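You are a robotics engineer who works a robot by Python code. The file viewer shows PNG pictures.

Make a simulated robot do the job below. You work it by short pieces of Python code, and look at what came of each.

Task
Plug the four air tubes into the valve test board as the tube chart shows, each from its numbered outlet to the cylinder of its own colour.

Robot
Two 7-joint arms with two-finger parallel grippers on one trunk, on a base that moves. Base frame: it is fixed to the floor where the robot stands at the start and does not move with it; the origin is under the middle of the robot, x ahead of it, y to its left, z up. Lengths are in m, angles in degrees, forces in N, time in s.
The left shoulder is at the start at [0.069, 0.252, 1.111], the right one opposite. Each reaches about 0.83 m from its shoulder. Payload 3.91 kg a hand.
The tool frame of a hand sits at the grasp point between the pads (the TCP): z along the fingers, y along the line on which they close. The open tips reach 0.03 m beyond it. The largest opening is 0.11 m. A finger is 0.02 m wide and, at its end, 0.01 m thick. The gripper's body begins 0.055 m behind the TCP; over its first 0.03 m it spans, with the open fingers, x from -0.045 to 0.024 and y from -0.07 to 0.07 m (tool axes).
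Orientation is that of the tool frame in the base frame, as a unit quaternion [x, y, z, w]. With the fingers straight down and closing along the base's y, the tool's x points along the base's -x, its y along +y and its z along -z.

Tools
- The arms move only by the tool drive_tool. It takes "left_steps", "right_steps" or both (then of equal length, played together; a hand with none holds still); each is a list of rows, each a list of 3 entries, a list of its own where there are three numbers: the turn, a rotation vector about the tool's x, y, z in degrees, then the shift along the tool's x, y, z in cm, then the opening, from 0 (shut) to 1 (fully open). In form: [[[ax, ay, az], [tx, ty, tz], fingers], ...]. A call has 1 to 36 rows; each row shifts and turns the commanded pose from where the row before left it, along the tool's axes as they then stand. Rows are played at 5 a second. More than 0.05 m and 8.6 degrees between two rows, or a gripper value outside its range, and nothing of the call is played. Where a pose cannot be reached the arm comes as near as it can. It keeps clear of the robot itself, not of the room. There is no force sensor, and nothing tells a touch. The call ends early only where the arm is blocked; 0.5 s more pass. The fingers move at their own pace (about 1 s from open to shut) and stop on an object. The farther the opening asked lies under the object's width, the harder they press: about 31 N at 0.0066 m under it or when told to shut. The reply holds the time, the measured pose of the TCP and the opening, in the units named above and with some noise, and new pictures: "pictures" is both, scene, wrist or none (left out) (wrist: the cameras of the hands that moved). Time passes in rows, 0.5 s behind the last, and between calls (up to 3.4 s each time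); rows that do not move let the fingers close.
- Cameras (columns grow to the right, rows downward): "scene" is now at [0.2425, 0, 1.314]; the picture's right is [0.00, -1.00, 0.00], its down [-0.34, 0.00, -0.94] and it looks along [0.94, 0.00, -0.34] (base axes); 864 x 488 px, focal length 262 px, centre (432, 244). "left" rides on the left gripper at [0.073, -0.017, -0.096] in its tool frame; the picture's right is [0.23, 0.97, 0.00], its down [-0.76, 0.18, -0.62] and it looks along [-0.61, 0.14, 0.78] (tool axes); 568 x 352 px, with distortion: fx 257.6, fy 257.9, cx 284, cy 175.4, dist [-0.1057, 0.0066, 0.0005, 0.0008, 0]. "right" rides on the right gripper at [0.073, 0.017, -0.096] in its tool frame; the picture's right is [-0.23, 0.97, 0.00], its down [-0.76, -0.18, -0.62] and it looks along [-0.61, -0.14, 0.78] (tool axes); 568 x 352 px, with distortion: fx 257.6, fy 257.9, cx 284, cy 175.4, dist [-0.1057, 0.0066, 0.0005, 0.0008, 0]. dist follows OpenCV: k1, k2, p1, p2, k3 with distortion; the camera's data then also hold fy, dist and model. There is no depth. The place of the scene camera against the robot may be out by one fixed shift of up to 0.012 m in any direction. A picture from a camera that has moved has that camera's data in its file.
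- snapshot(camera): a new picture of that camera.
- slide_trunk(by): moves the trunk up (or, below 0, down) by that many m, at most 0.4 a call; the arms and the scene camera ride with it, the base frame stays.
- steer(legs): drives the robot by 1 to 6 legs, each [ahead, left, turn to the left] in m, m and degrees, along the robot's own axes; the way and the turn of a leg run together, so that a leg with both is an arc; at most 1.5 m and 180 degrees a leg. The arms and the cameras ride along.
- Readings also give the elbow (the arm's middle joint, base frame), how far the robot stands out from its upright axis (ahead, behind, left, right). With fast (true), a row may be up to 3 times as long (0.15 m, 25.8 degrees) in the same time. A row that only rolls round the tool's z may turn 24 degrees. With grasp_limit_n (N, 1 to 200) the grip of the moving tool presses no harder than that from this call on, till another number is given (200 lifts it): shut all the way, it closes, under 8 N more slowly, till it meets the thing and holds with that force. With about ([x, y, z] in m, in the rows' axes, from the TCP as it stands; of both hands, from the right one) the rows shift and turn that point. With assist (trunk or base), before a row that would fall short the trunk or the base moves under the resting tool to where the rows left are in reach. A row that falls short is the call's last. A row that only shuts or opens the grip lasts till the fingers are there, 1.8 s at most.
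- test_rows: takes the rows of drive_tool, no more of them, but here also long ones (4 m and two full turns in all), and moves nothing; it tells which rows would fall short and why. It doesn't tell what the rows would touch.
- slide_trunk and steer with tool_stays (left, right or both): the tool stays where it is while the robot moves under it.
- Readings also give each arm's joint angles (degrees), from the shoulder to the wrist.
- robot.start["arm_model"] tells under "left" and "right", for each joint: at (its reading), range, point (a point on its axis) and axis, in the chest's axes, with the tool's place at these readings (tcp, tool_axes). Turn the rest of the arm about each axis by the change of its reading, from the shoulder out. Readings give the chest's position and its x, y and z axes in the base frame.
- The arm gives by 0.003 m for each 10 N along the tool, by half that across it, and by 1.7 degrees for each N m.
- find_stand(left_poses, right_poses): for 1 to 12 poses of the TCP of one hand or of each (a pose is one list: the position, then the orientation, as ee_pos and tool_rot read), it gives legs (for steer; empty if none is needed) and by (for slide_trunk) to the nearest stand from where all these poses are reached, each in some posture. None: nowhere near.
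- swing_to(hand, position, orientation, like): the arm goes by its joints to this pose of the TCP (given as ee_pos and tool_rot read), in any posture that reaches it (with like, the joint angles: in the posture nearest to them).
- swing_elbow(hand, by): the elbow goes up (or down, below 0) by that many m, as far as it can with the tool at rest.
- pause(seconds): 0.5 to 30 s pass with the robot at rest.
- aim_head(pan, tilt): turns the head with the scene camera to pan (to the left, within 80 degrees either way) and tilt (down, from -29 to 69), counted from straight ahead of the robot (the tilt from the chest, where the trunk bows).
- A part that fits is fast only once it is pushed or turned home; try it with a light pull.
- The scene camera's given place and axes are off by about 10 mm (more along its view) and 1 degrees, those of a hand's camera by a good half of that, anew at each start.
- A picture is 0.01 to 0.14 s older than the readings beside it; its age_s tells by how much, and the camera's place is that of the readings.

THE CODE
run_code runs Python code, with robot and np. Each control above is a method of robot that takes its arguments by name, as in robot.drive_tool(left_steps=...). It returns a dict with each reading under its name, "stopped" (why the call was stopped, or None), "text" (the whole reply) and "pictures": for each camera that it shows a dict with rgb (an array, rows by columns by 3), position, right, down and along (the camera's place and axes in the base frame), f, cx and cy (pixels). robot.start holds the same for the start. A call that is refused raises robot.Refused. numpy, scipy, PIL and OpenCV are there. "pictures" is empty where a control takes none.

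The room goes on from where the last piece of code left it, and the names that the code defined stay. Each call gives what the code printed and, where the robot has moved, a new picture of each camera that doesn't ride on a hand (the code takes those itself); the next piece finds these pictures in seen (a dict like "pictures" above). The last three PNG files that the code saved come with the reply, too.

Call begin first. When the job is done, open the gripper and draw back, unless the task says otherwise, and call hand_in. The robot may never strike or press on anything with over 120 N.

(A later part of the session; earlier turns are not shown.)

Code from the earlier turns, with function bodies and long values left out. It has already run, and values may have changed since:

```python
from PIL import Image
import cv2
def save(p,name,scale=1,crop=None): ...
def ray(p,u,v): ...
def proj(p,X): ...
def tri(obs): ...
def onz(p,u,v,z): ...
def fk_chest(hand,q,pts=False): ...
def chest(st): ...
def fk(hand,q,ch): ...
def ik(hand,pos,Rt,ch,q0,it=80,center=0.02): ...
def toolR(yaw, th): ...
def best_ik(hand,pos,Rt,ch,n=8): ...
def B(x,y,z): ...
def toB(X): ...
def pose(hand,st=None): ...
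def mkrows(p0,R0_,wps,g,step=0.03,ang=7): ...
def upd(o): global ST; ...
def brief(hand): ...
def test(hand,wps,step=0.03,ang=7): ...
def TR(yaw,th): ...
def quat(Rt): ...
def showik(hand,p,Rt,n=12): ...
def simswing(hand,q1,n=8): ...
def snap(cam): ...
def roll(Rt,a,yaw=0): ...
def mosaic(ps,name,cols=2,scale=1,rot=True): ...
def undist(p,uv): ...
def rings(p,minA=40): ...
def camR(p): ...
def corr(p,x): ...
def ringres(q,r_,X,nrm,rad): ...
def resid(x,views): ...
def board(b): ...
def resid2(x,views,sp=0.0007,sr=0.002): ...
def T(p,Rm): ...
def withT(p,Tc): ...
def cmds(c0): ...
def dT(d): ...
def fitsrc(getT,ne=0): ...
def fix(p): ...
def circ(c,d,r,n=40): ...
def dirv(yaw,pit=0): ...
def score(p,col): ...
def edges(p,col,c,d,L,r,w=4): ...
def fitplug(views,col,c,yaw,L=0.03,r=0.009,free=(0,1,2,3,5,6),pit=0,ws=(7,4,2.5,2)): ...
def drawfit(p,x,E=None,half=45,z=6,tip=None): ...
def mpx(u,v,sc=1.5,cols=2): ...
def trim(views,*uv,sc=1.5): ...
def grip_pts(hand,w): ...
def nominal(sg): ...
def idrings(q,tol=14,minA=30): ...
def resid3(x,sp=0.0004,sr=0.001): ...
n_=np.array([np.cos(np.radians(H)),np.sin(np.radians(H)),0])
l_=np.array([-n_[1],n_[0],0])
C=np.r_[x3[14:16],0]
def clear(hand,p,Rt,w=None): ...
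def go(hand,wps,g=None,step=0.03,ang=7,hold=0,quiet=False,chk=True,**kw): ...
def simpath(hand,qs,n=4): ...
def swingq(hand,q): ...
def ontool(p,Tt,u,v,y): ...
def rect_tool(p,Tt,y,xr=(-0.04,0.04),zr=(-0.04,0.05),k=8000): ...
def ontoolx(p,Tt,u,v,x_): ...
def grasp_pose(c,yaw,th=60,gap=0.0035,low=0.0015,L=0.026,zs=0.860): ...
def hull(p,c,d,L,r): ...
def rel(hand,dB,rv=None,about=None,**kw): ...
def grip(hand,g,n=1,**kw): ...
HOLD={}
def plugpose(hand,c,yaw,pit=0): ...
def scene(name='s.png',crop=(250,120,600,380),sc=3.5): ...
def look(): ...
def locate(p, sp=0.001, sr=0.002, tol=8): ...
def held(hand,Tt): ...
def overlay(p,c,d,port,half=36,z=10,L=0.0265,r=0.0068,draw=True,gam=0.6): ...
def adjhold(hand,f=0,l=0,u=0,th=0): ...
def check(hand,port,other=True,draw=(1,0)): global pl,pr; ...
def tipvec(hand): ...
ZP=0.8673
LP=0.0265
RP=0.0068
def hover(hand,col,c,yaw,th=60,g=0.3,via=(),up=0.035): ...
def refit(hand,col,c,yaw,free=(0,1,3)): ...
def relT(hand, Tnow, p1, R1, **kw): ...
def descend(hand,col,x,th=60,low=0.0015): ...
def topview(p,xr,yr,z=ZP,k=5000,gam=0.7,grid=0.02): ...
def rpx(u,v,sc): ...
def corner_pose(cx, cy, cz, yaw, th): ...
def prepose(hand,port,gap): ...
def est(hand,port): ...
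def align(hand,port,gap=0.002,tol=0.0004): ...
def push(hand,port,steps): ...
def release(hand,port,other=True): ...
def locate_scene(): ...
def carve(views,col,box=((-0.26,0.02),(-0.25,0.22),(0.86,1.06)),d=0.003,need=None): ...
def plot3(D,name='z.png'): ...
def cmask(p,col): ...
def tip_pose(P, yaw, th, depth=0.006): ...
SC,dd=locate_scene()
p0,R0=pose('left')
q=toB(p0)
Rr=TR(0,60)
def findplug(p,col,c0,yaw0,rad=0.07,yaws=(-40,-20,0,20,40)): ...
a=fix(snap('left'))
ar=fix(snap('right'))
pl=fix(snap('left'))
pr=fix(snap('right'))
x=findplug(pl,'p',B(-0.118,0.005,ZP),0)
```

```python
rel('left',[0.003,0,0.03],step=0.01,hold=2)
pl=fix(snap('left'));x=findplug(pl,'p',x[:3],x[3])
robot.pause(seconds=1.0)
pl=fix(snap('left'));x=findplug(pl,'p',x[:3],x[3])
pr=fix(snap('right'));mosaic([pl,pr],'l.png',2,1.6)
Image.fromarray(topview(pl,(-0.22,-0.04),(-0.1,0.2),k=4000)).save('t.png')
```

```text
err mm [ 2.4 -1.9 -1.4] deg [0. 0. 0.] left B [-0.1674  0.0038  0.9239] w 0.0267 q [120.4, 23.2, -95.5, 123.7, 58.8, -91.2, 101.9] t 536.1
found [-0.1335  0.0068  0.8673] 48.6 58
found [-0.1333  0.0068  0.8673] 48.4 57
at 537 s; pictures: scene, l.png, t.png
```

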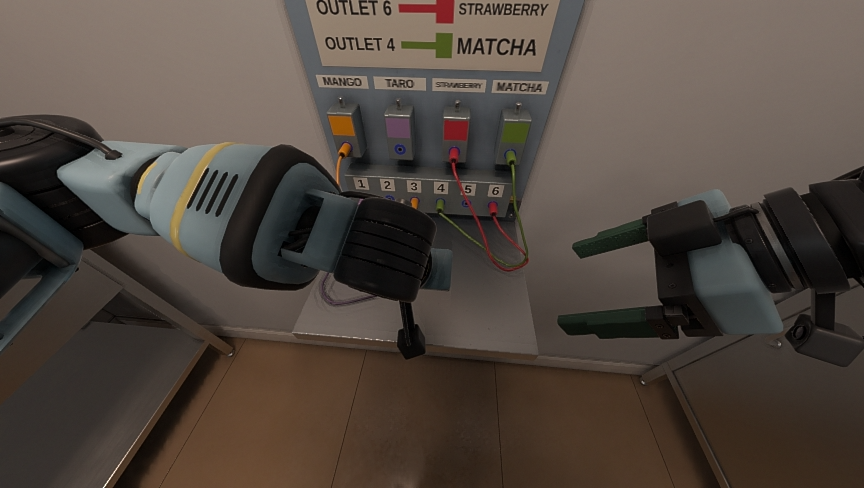

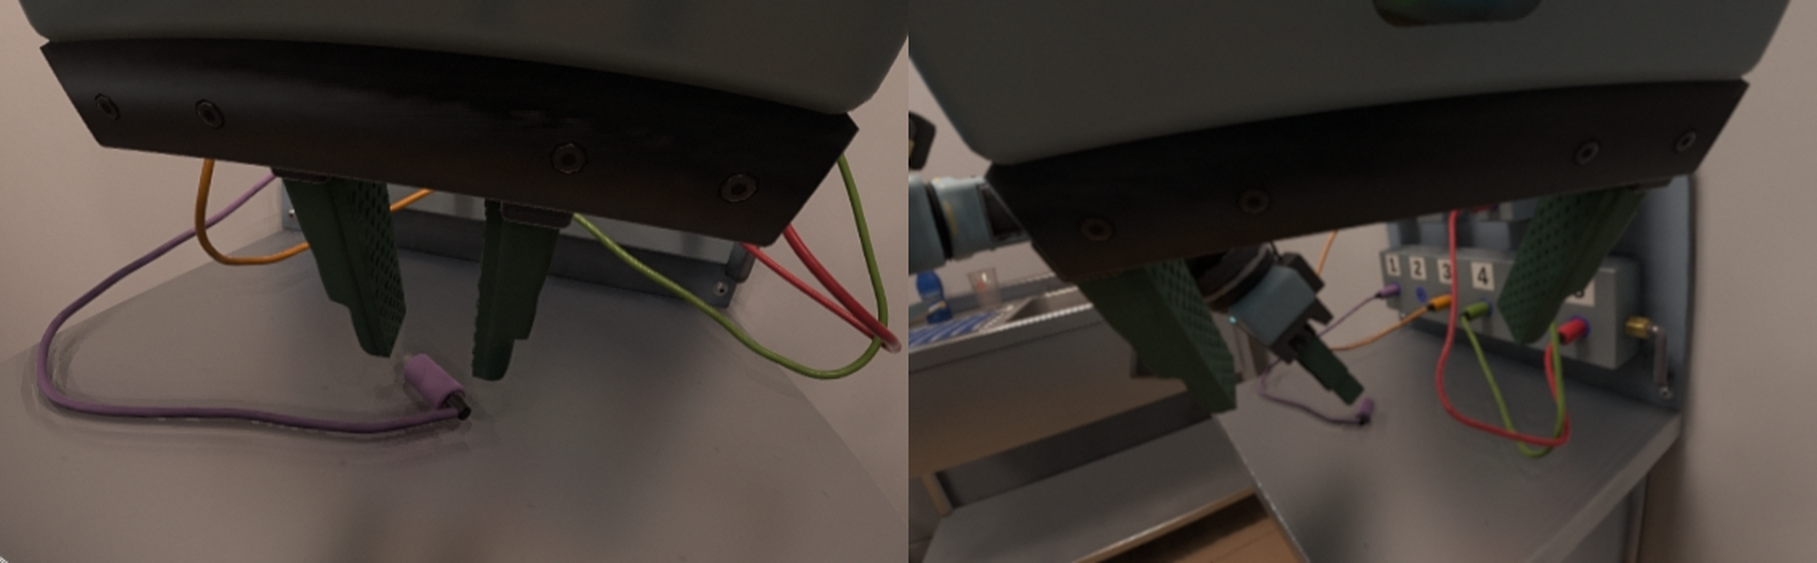

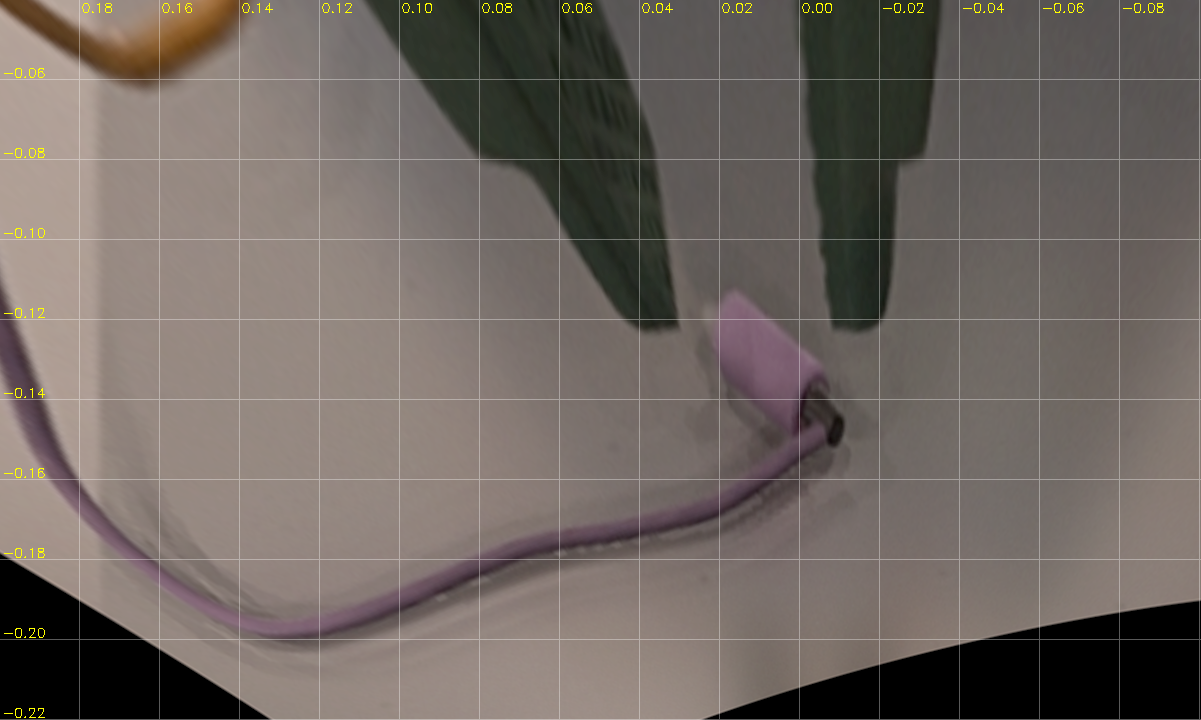

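```python
sc_=snap('scene');sc_['dist']=None;SC=corr(sc_,dd)
D={c:carve([pr,SC],c,d=0.002,box=((-0.22,-0.03),(-0.2,-0.0),(0.86,1.06))) for c in 'rg'}
plot3(D)
for yw in (48,40,34):
    gp=grasp_pose(x[:3],yw,th=60,L=LP)
    G=D['r'];W=C+G[:,:1]*n_+G[:,1:2]*l_+G[:,2:]*[0,0,1];Lc=(W-gp[0])@gp[1]
    m=(Lc[:,2]<-0.05)&(Lc[:,2]>-0.13)&(np.abs(Lc[:,0])<0.03)
    print(yw,'nearest lateral',np.round(np.sort(np.abs(Lc[m,1]))[:5],3))
    rows=mkrows(*pose('left'),[(gp[0]+[0,0,0.03],gp[1]),gp],0.24,0.03,7)
    print(robot.test_rows(left_steps=rows)['text'][:200])
```

```text
48 nearest lateral [0.077 0.077 0.077 0.077 0.078]
every row is in reach
40 nearest lateral [0.086 0.086 0.086 0.086 0.086]
every row is in reach
34 nearest lateral [0.093 0.093 0.093 0.093 0.093]
every row is in reach
at 537 s; pictures: scene, z.png
```

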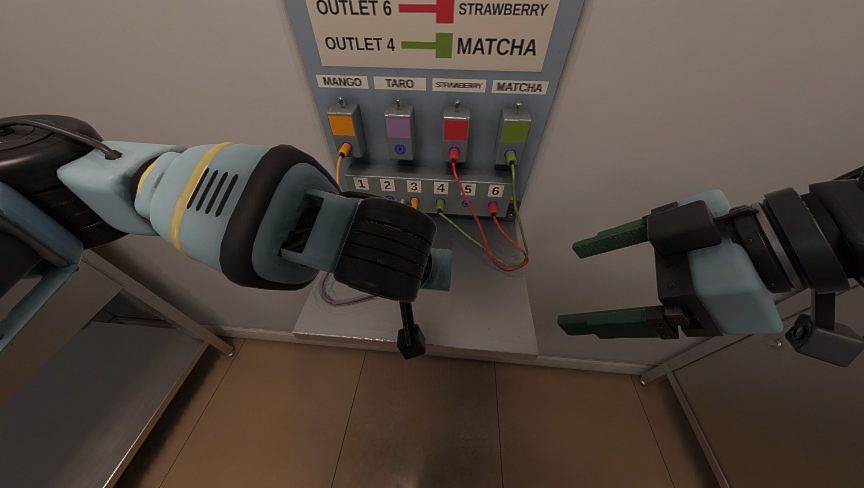

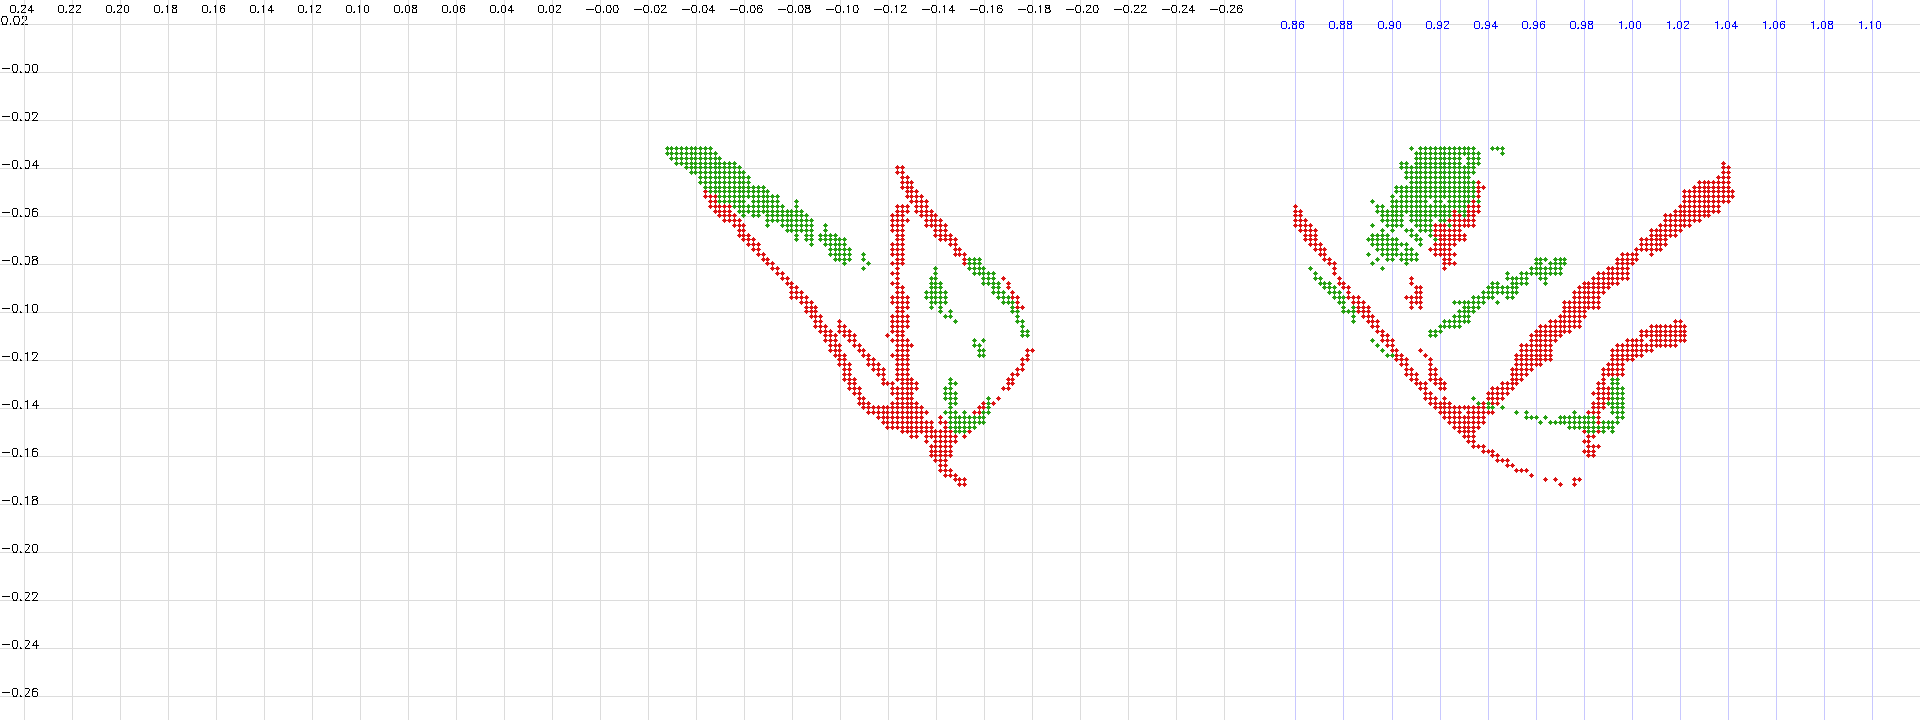

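```python
rel('right',[0.0,-0.04,0.01],step=0.02,quiet=True)
gp=grasp_pose(x[:3],x[3],th=60,L=LP)
go('left',[(gp[0]+[0,0,0.026],gp[1])],g=0.22,step=0.015,ang=6,hold=3)
x,p=refit('left','p',x[:3],x[3])
```

```text
err mm [-1.2  0.3  0.9] deg [-0.17  0.2  -0.  ] left B [-0.1437 -0.0032  0.9194] w 0.0246 q [125.3, 8.9, -101.8, 102.2, 75.6, -101.6, 141.2] t 540.6
plug [-0.1356  0.0063  0.8673] yaw 48.6 res 0.15 69
at 541 s; pictures: scene, l.png
```

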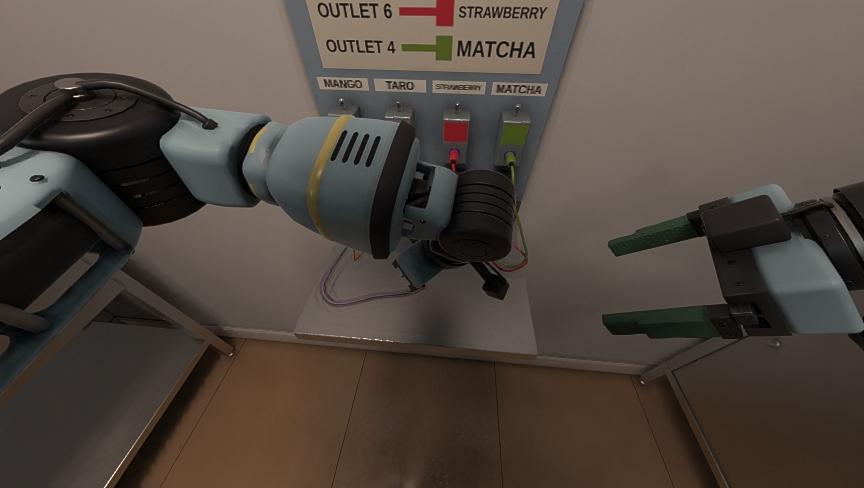

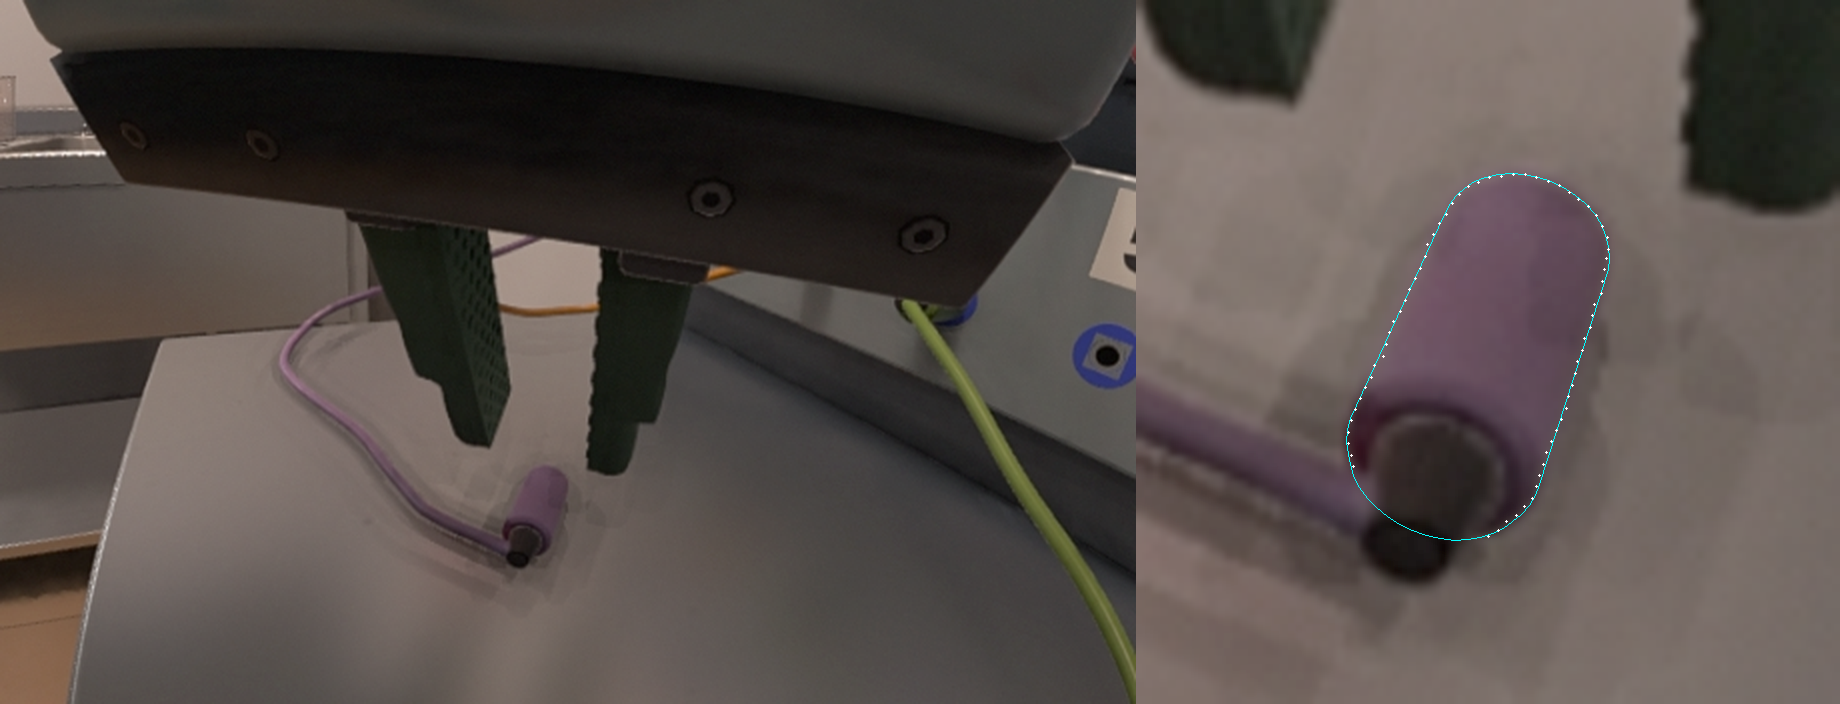

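```python
x=descend('left','p',x)
```

```text
err mm [ 0.6  2.1 -0.2] deg [ 0.07 -0.34 -0.23] left B [-0.1441 -0.0021  0.8963] w 0.0246 q [123.0, 8.3, -103.5, 101.9, 72.9, -100.4, 142.5] t 541.7
plug [-0.135   0.0075  0.8673] yaw 48.5 res 0.24 67
 err mm [ 0.6 -0.7  0.4] deg [-0.13  0.14  0.47] left B [-0.1432 -0.0026  0.8928] w 0.0246 q [122.6, 8.2, -103.5, 101.1, 73.1, -100.3, 142.2] t 542.4
plug [-0.1355  0.008   0.8673] yaw 48.4 res 0.16 68
in tool [0.0012 0.0009 0.0293] wanted [0.0005 0.0007 0.0288]
at 542 s; pictures: scene, l.png
```

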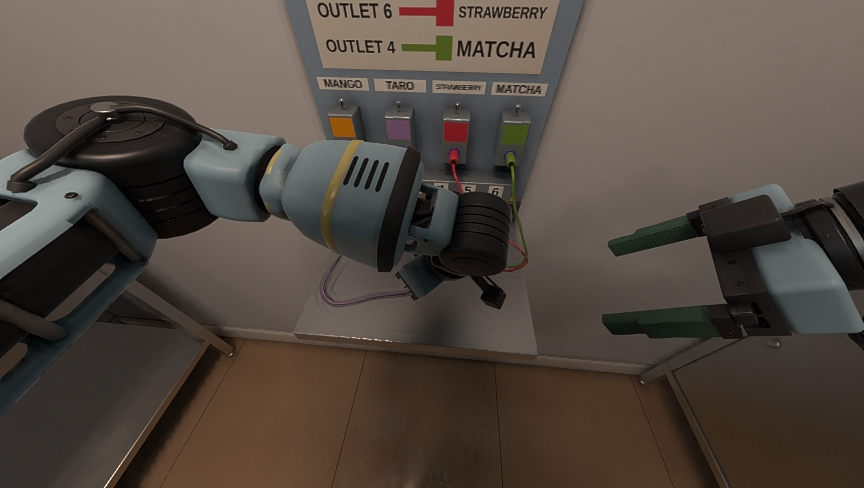

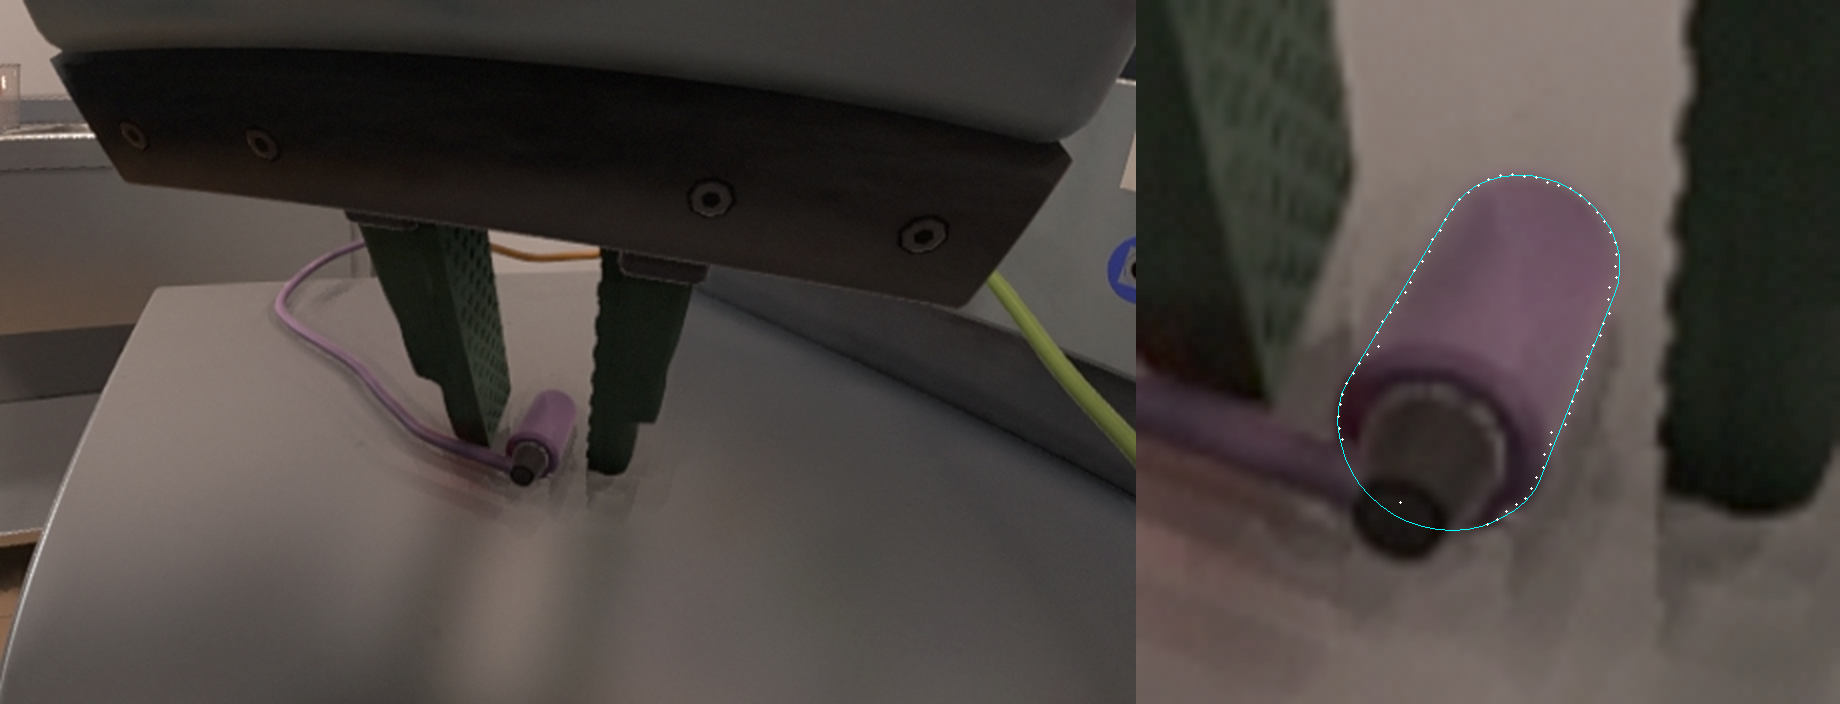

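```python
rel('left',[0,0,-0.0007],hold=2,quiet=True)
x,p=refit('left','p',x[:3],x[3]);ci=(np.linalg.inv(p['T'])@np.r_[x[:3],1])[:3];print(ci);ci[1]=0.0004;HOLD['left']=dict(c=ci,th=60)
grip('left',0,2)
w=[plugpose('left',B(-0.138,0.008,0.885),45),plugpose('left',B(-0.16,0.012,0.93),20),plugpose('left',B(-0.165,0.025,1.0),0),plugpose('left',B(-0.13,0.04,1.035),0)]
go('left',w,step=0.012,ang=5,hold=2)
pl=fix(snap('left'));pr=fix(snap('right'));mosaic([pl,pr],'l.png',2,1.6)
```

```text
plug [-0.1365  0.0065  0.8673] yaw 48.3 res 0.16 69
[0.0011 0.0008 0.0279]
left B [-0.1443 -0.0035  0.8918] w 0.0127 q [122.5, 8.2, -103.6, 101.1, 73.0, -100.2, 142.3] t 543.9
 err mm [0.6 2.1 0.7] deg [ 0.11 -0.11 -0.15] left B [-0.1423  0.0417  1.0604] w 0.0127 q [138.8, 29.9, -91.4, 119.4, 79.2, -89.0, 90.1] t 548.2
at 548 s; pictures: scene, l.png
```

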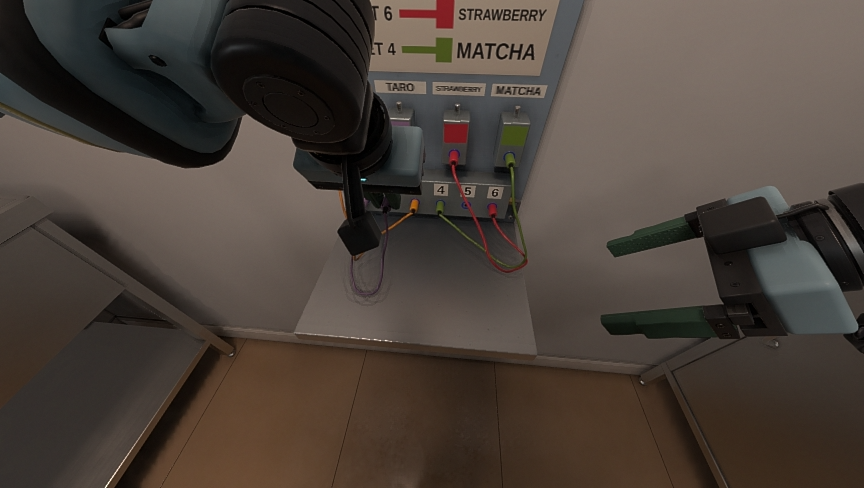

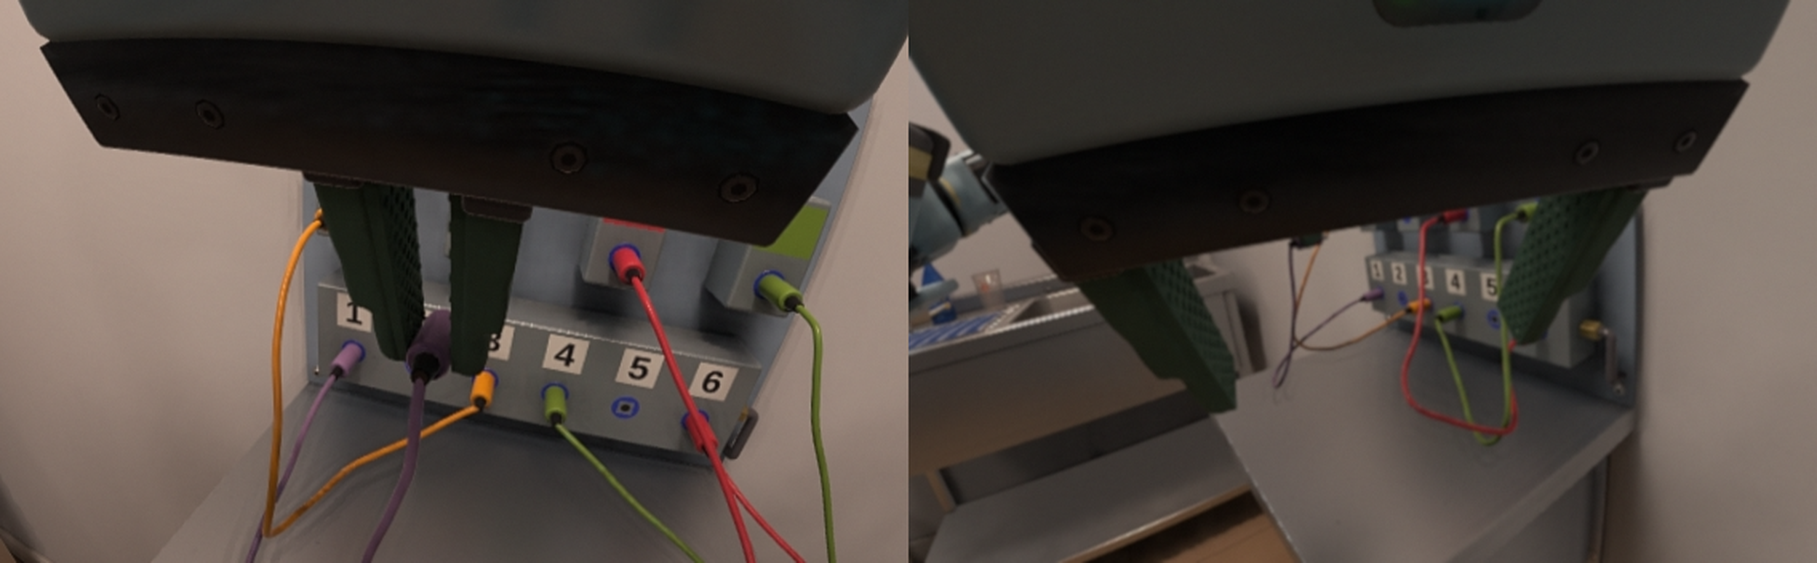

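```python
b=prepose('left','c2',0.014);print(clear('left',*b))
go('left',[prepose('left','c2',0.06),b],step=0.012,ang=5,hold=3)
go('right',[(B(-0.22,-0.19,1.09),TR(65,45)),(B(-0.135,-0.11,1.10),TR(58,42))],g=0.9,step=0.025,hold=3)
e,vs=check('left','c2',other=True)
mosaic(vs,'l.png',2,1.6)
```

```text
(26, 174)
 err mm [-1.2 -3.2 -1. ] deg [ 0.11 -0.11 -0.15] left B [-0.0506  0.0414  1.0643] w 0.0127 q [135.5, 26.7, -92.5, 100.6, 76.8, -84.2, 75.2] t 550.5
 err mm [-1.9 -0.8 -0.5] deg [-0.07  0.09  0.19] right B [-0.1369 -0.1108  1.0995] w 0.0986 q [120.7, 44.5, -70.7, 120.0, 86.2, -61.6, 20.5] t 552.8
left rings ['o5', 'o2'] shift mm [0.6 0.  0.2] rot [-0.04 -0.1  -0.02] rms 0.27
right rings ['c2'] shift mm [-0.  -1.2 -0.3] rot [0.   0.02 0.  ] rms 0.26
tip-port mm [-14.87  -2.23  -0.22] yaw -0.08 pitch 0.32
at 553 s; pictures: scene, z.png, l.png
```

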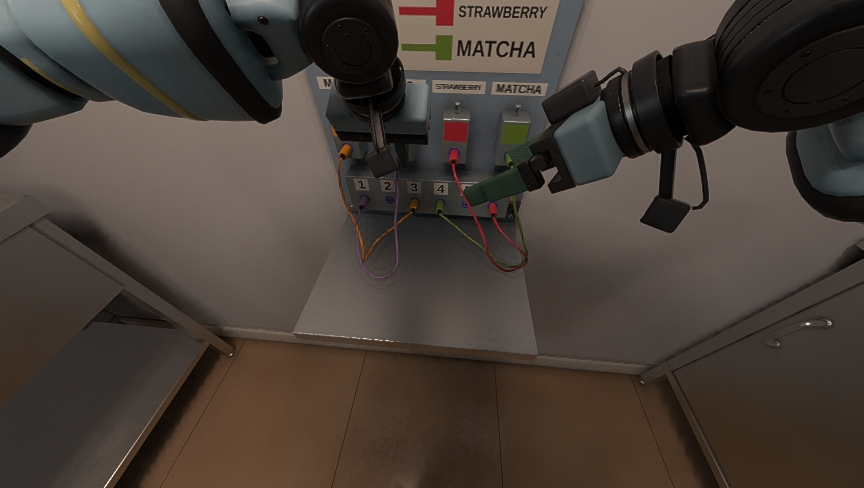

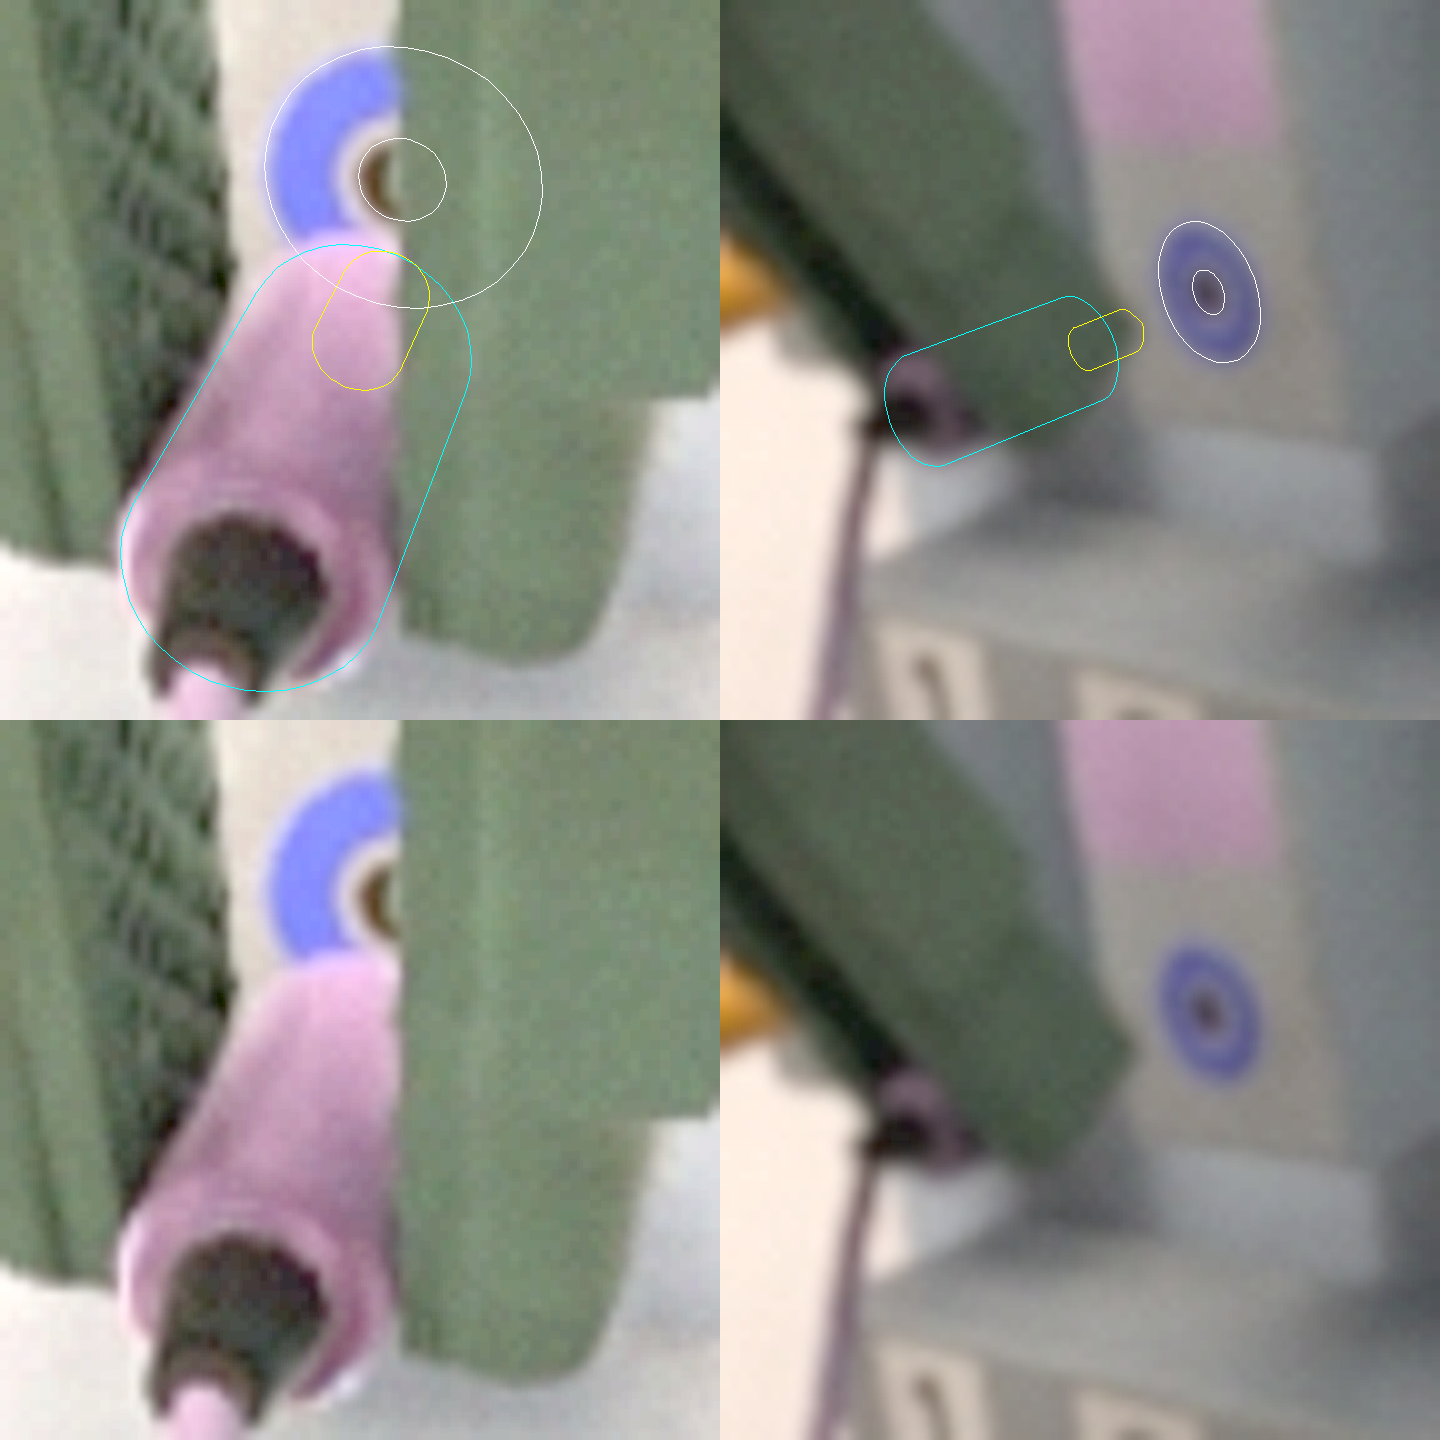

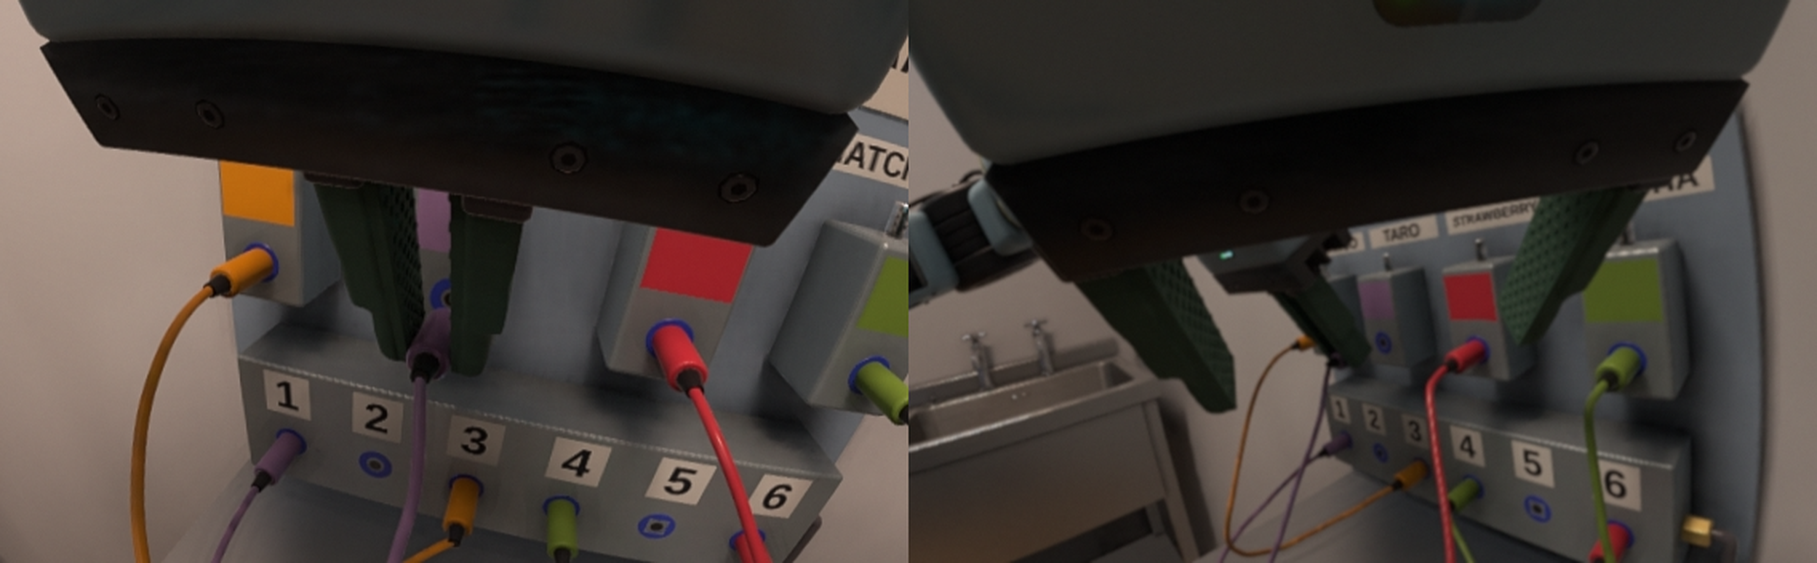

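```python
adjhold('left',u=0.0003,l=-0.0002)
print(align('left','c2'))
e=push('left','c2',[(0.004,0),(0.003,0),(0.003,0.3)])
if e[0]>0.0025:
    e=push('left','c2',[(0.003,0.4),(0.003,0.3),(0.003,0)])
e,vs=check('left','c2',other=True)
```

```text
tip mm [-14.85  -2.44   0.11] yaw -0.10 pitch 0.31  ['o5', 'o2']  0.26
  tip mm [-4.    0.56  0.07] yaw -0.09 pitch -0.26  ['o2']  0.2
  tip mm [-2.36 -0.49 -0.2 ] yaw -0.11 pitch -0.19  ['o5', 'o2']  0.27
  tip mm [-1.77  0.66  0.48] yaw -0.09 pitch -0.32  ['o2']  0.21
  tip mm [-1.91 -1.01 -0.54] yaw -0.09 pitch -0.19  ['o5', 'o2']  0.3
  tip mm [-1.9  -0.02 -0.65] yaw -0.13 pitch -0.21  ['o5', 'o2']  0.32
False
push 0.004  tip mm [ 0.74 -0.17  0.35] yaw -0.15 pitch -0.51  ['o2']  0.16
push 0.003  tip mm [ 2.82 -0.43  0.66] yaw -0.08 pitch -0.81  ['o2']  0.18
push 0.003  tip mm [ 3.63 -0.26  0.41] yaw -0.21 pitch -0.41  ['o2']  0.18
push 0.003  tip mm [ 5.02 -0.47  0.5 ] yaw 0.11 pitch -0.49  ['o2']  0.18
push 0.003  tip mm [ 8.94 -0.25  0.49] yaw 0.09 pitch 0.22  ['o2']  0.2
push 0.003  tip mm [ 8.98 -0.34  0.23] yaw 0.05 pitch 0.03  ['o2']  0.14
left rings ['o2'] shift mm [ 0.5 -0.5  0.5] rot [ 0.01 -0.03  0.  ] rms 0.16
right rings [] shift mm [0. 0. 0.] rot [0. 0. 0.] rms 0.0
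tip-port mm [ 9.05 -0.33  0.08] yaw 0.05 pitch 0.04
at 564 s; pictures: scene, z.png
```

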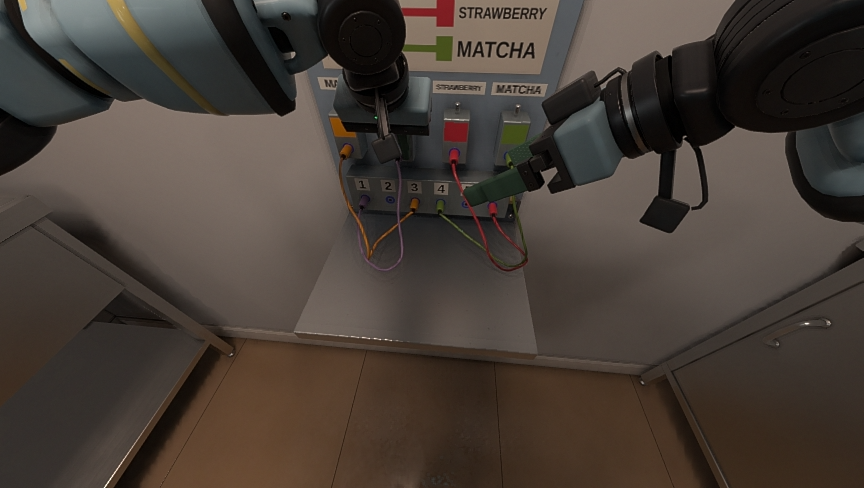

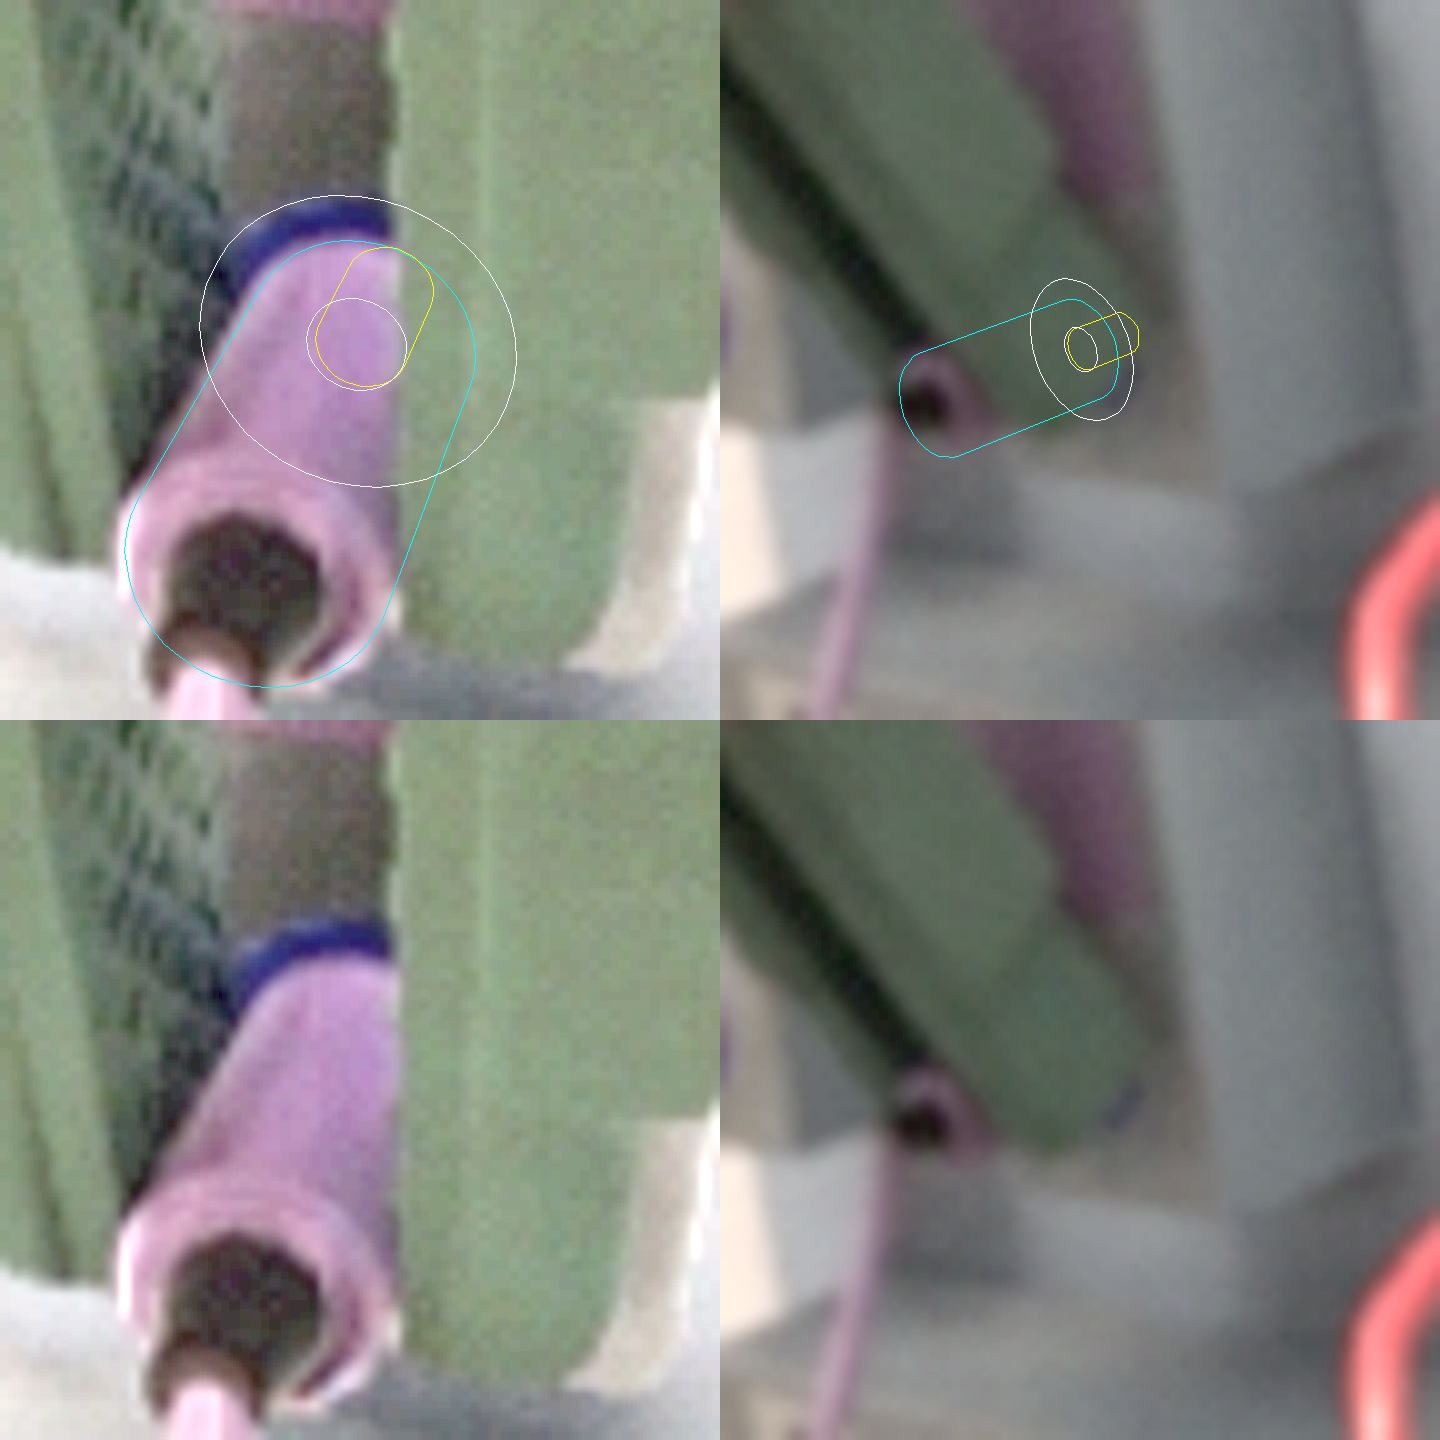

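```python
e=push('left','c2',[(-0.008,-1.0),(-0.003,0)])
if e[0]>0.008:
    vs=release('left','c2',other=True);mosaic(vs,'l.png',2,1.6)
```

```text
push -0.008  tip mm [ 9.01 -0.21  0.39] yaw -0.19 pitch -0.07  ['o2']  0.21
push -0.003  tip mm [ 8.84 -0.43  0.36] yaw -0.13 pitch 0.38  ['o2']  0.21
push 0.007  tip mm [ 9.02 -0.08  0.18] yaw -0.22 pitch -0.38  ['o2']  0.2
push -0.004  tip mm [ 8.81 -0.28  0.63] yaw -0.19 pitch 0.17  ['o2']  0.19
left B [-0.025   0.0458  1.0633] w 0.0297 q [134.7, 25.7, -91.8, 95.1, 76.5, -83.5, 70.8] t 569.2
 err mm [-1.1 -0.2  1.8] deg [ 0.02 -0.11 -0.  ] left B [-0.0441  0.0455  1.1001] w 0.0297 q [137.7, 26.1, -89.0, 96.7, 79.6, -87.5, 71.1] t 570.5
left rings ['o2'] shift mm [-0.2 -0.2  0.1] rot [ 0.01 -0.   -0.  ] rms 0.14
right rings [] shift mm [0. 0. 0.] rot [0. 0. 0.] rms 0.0
at 571 s; pictures: scene, z.png, l.png
```

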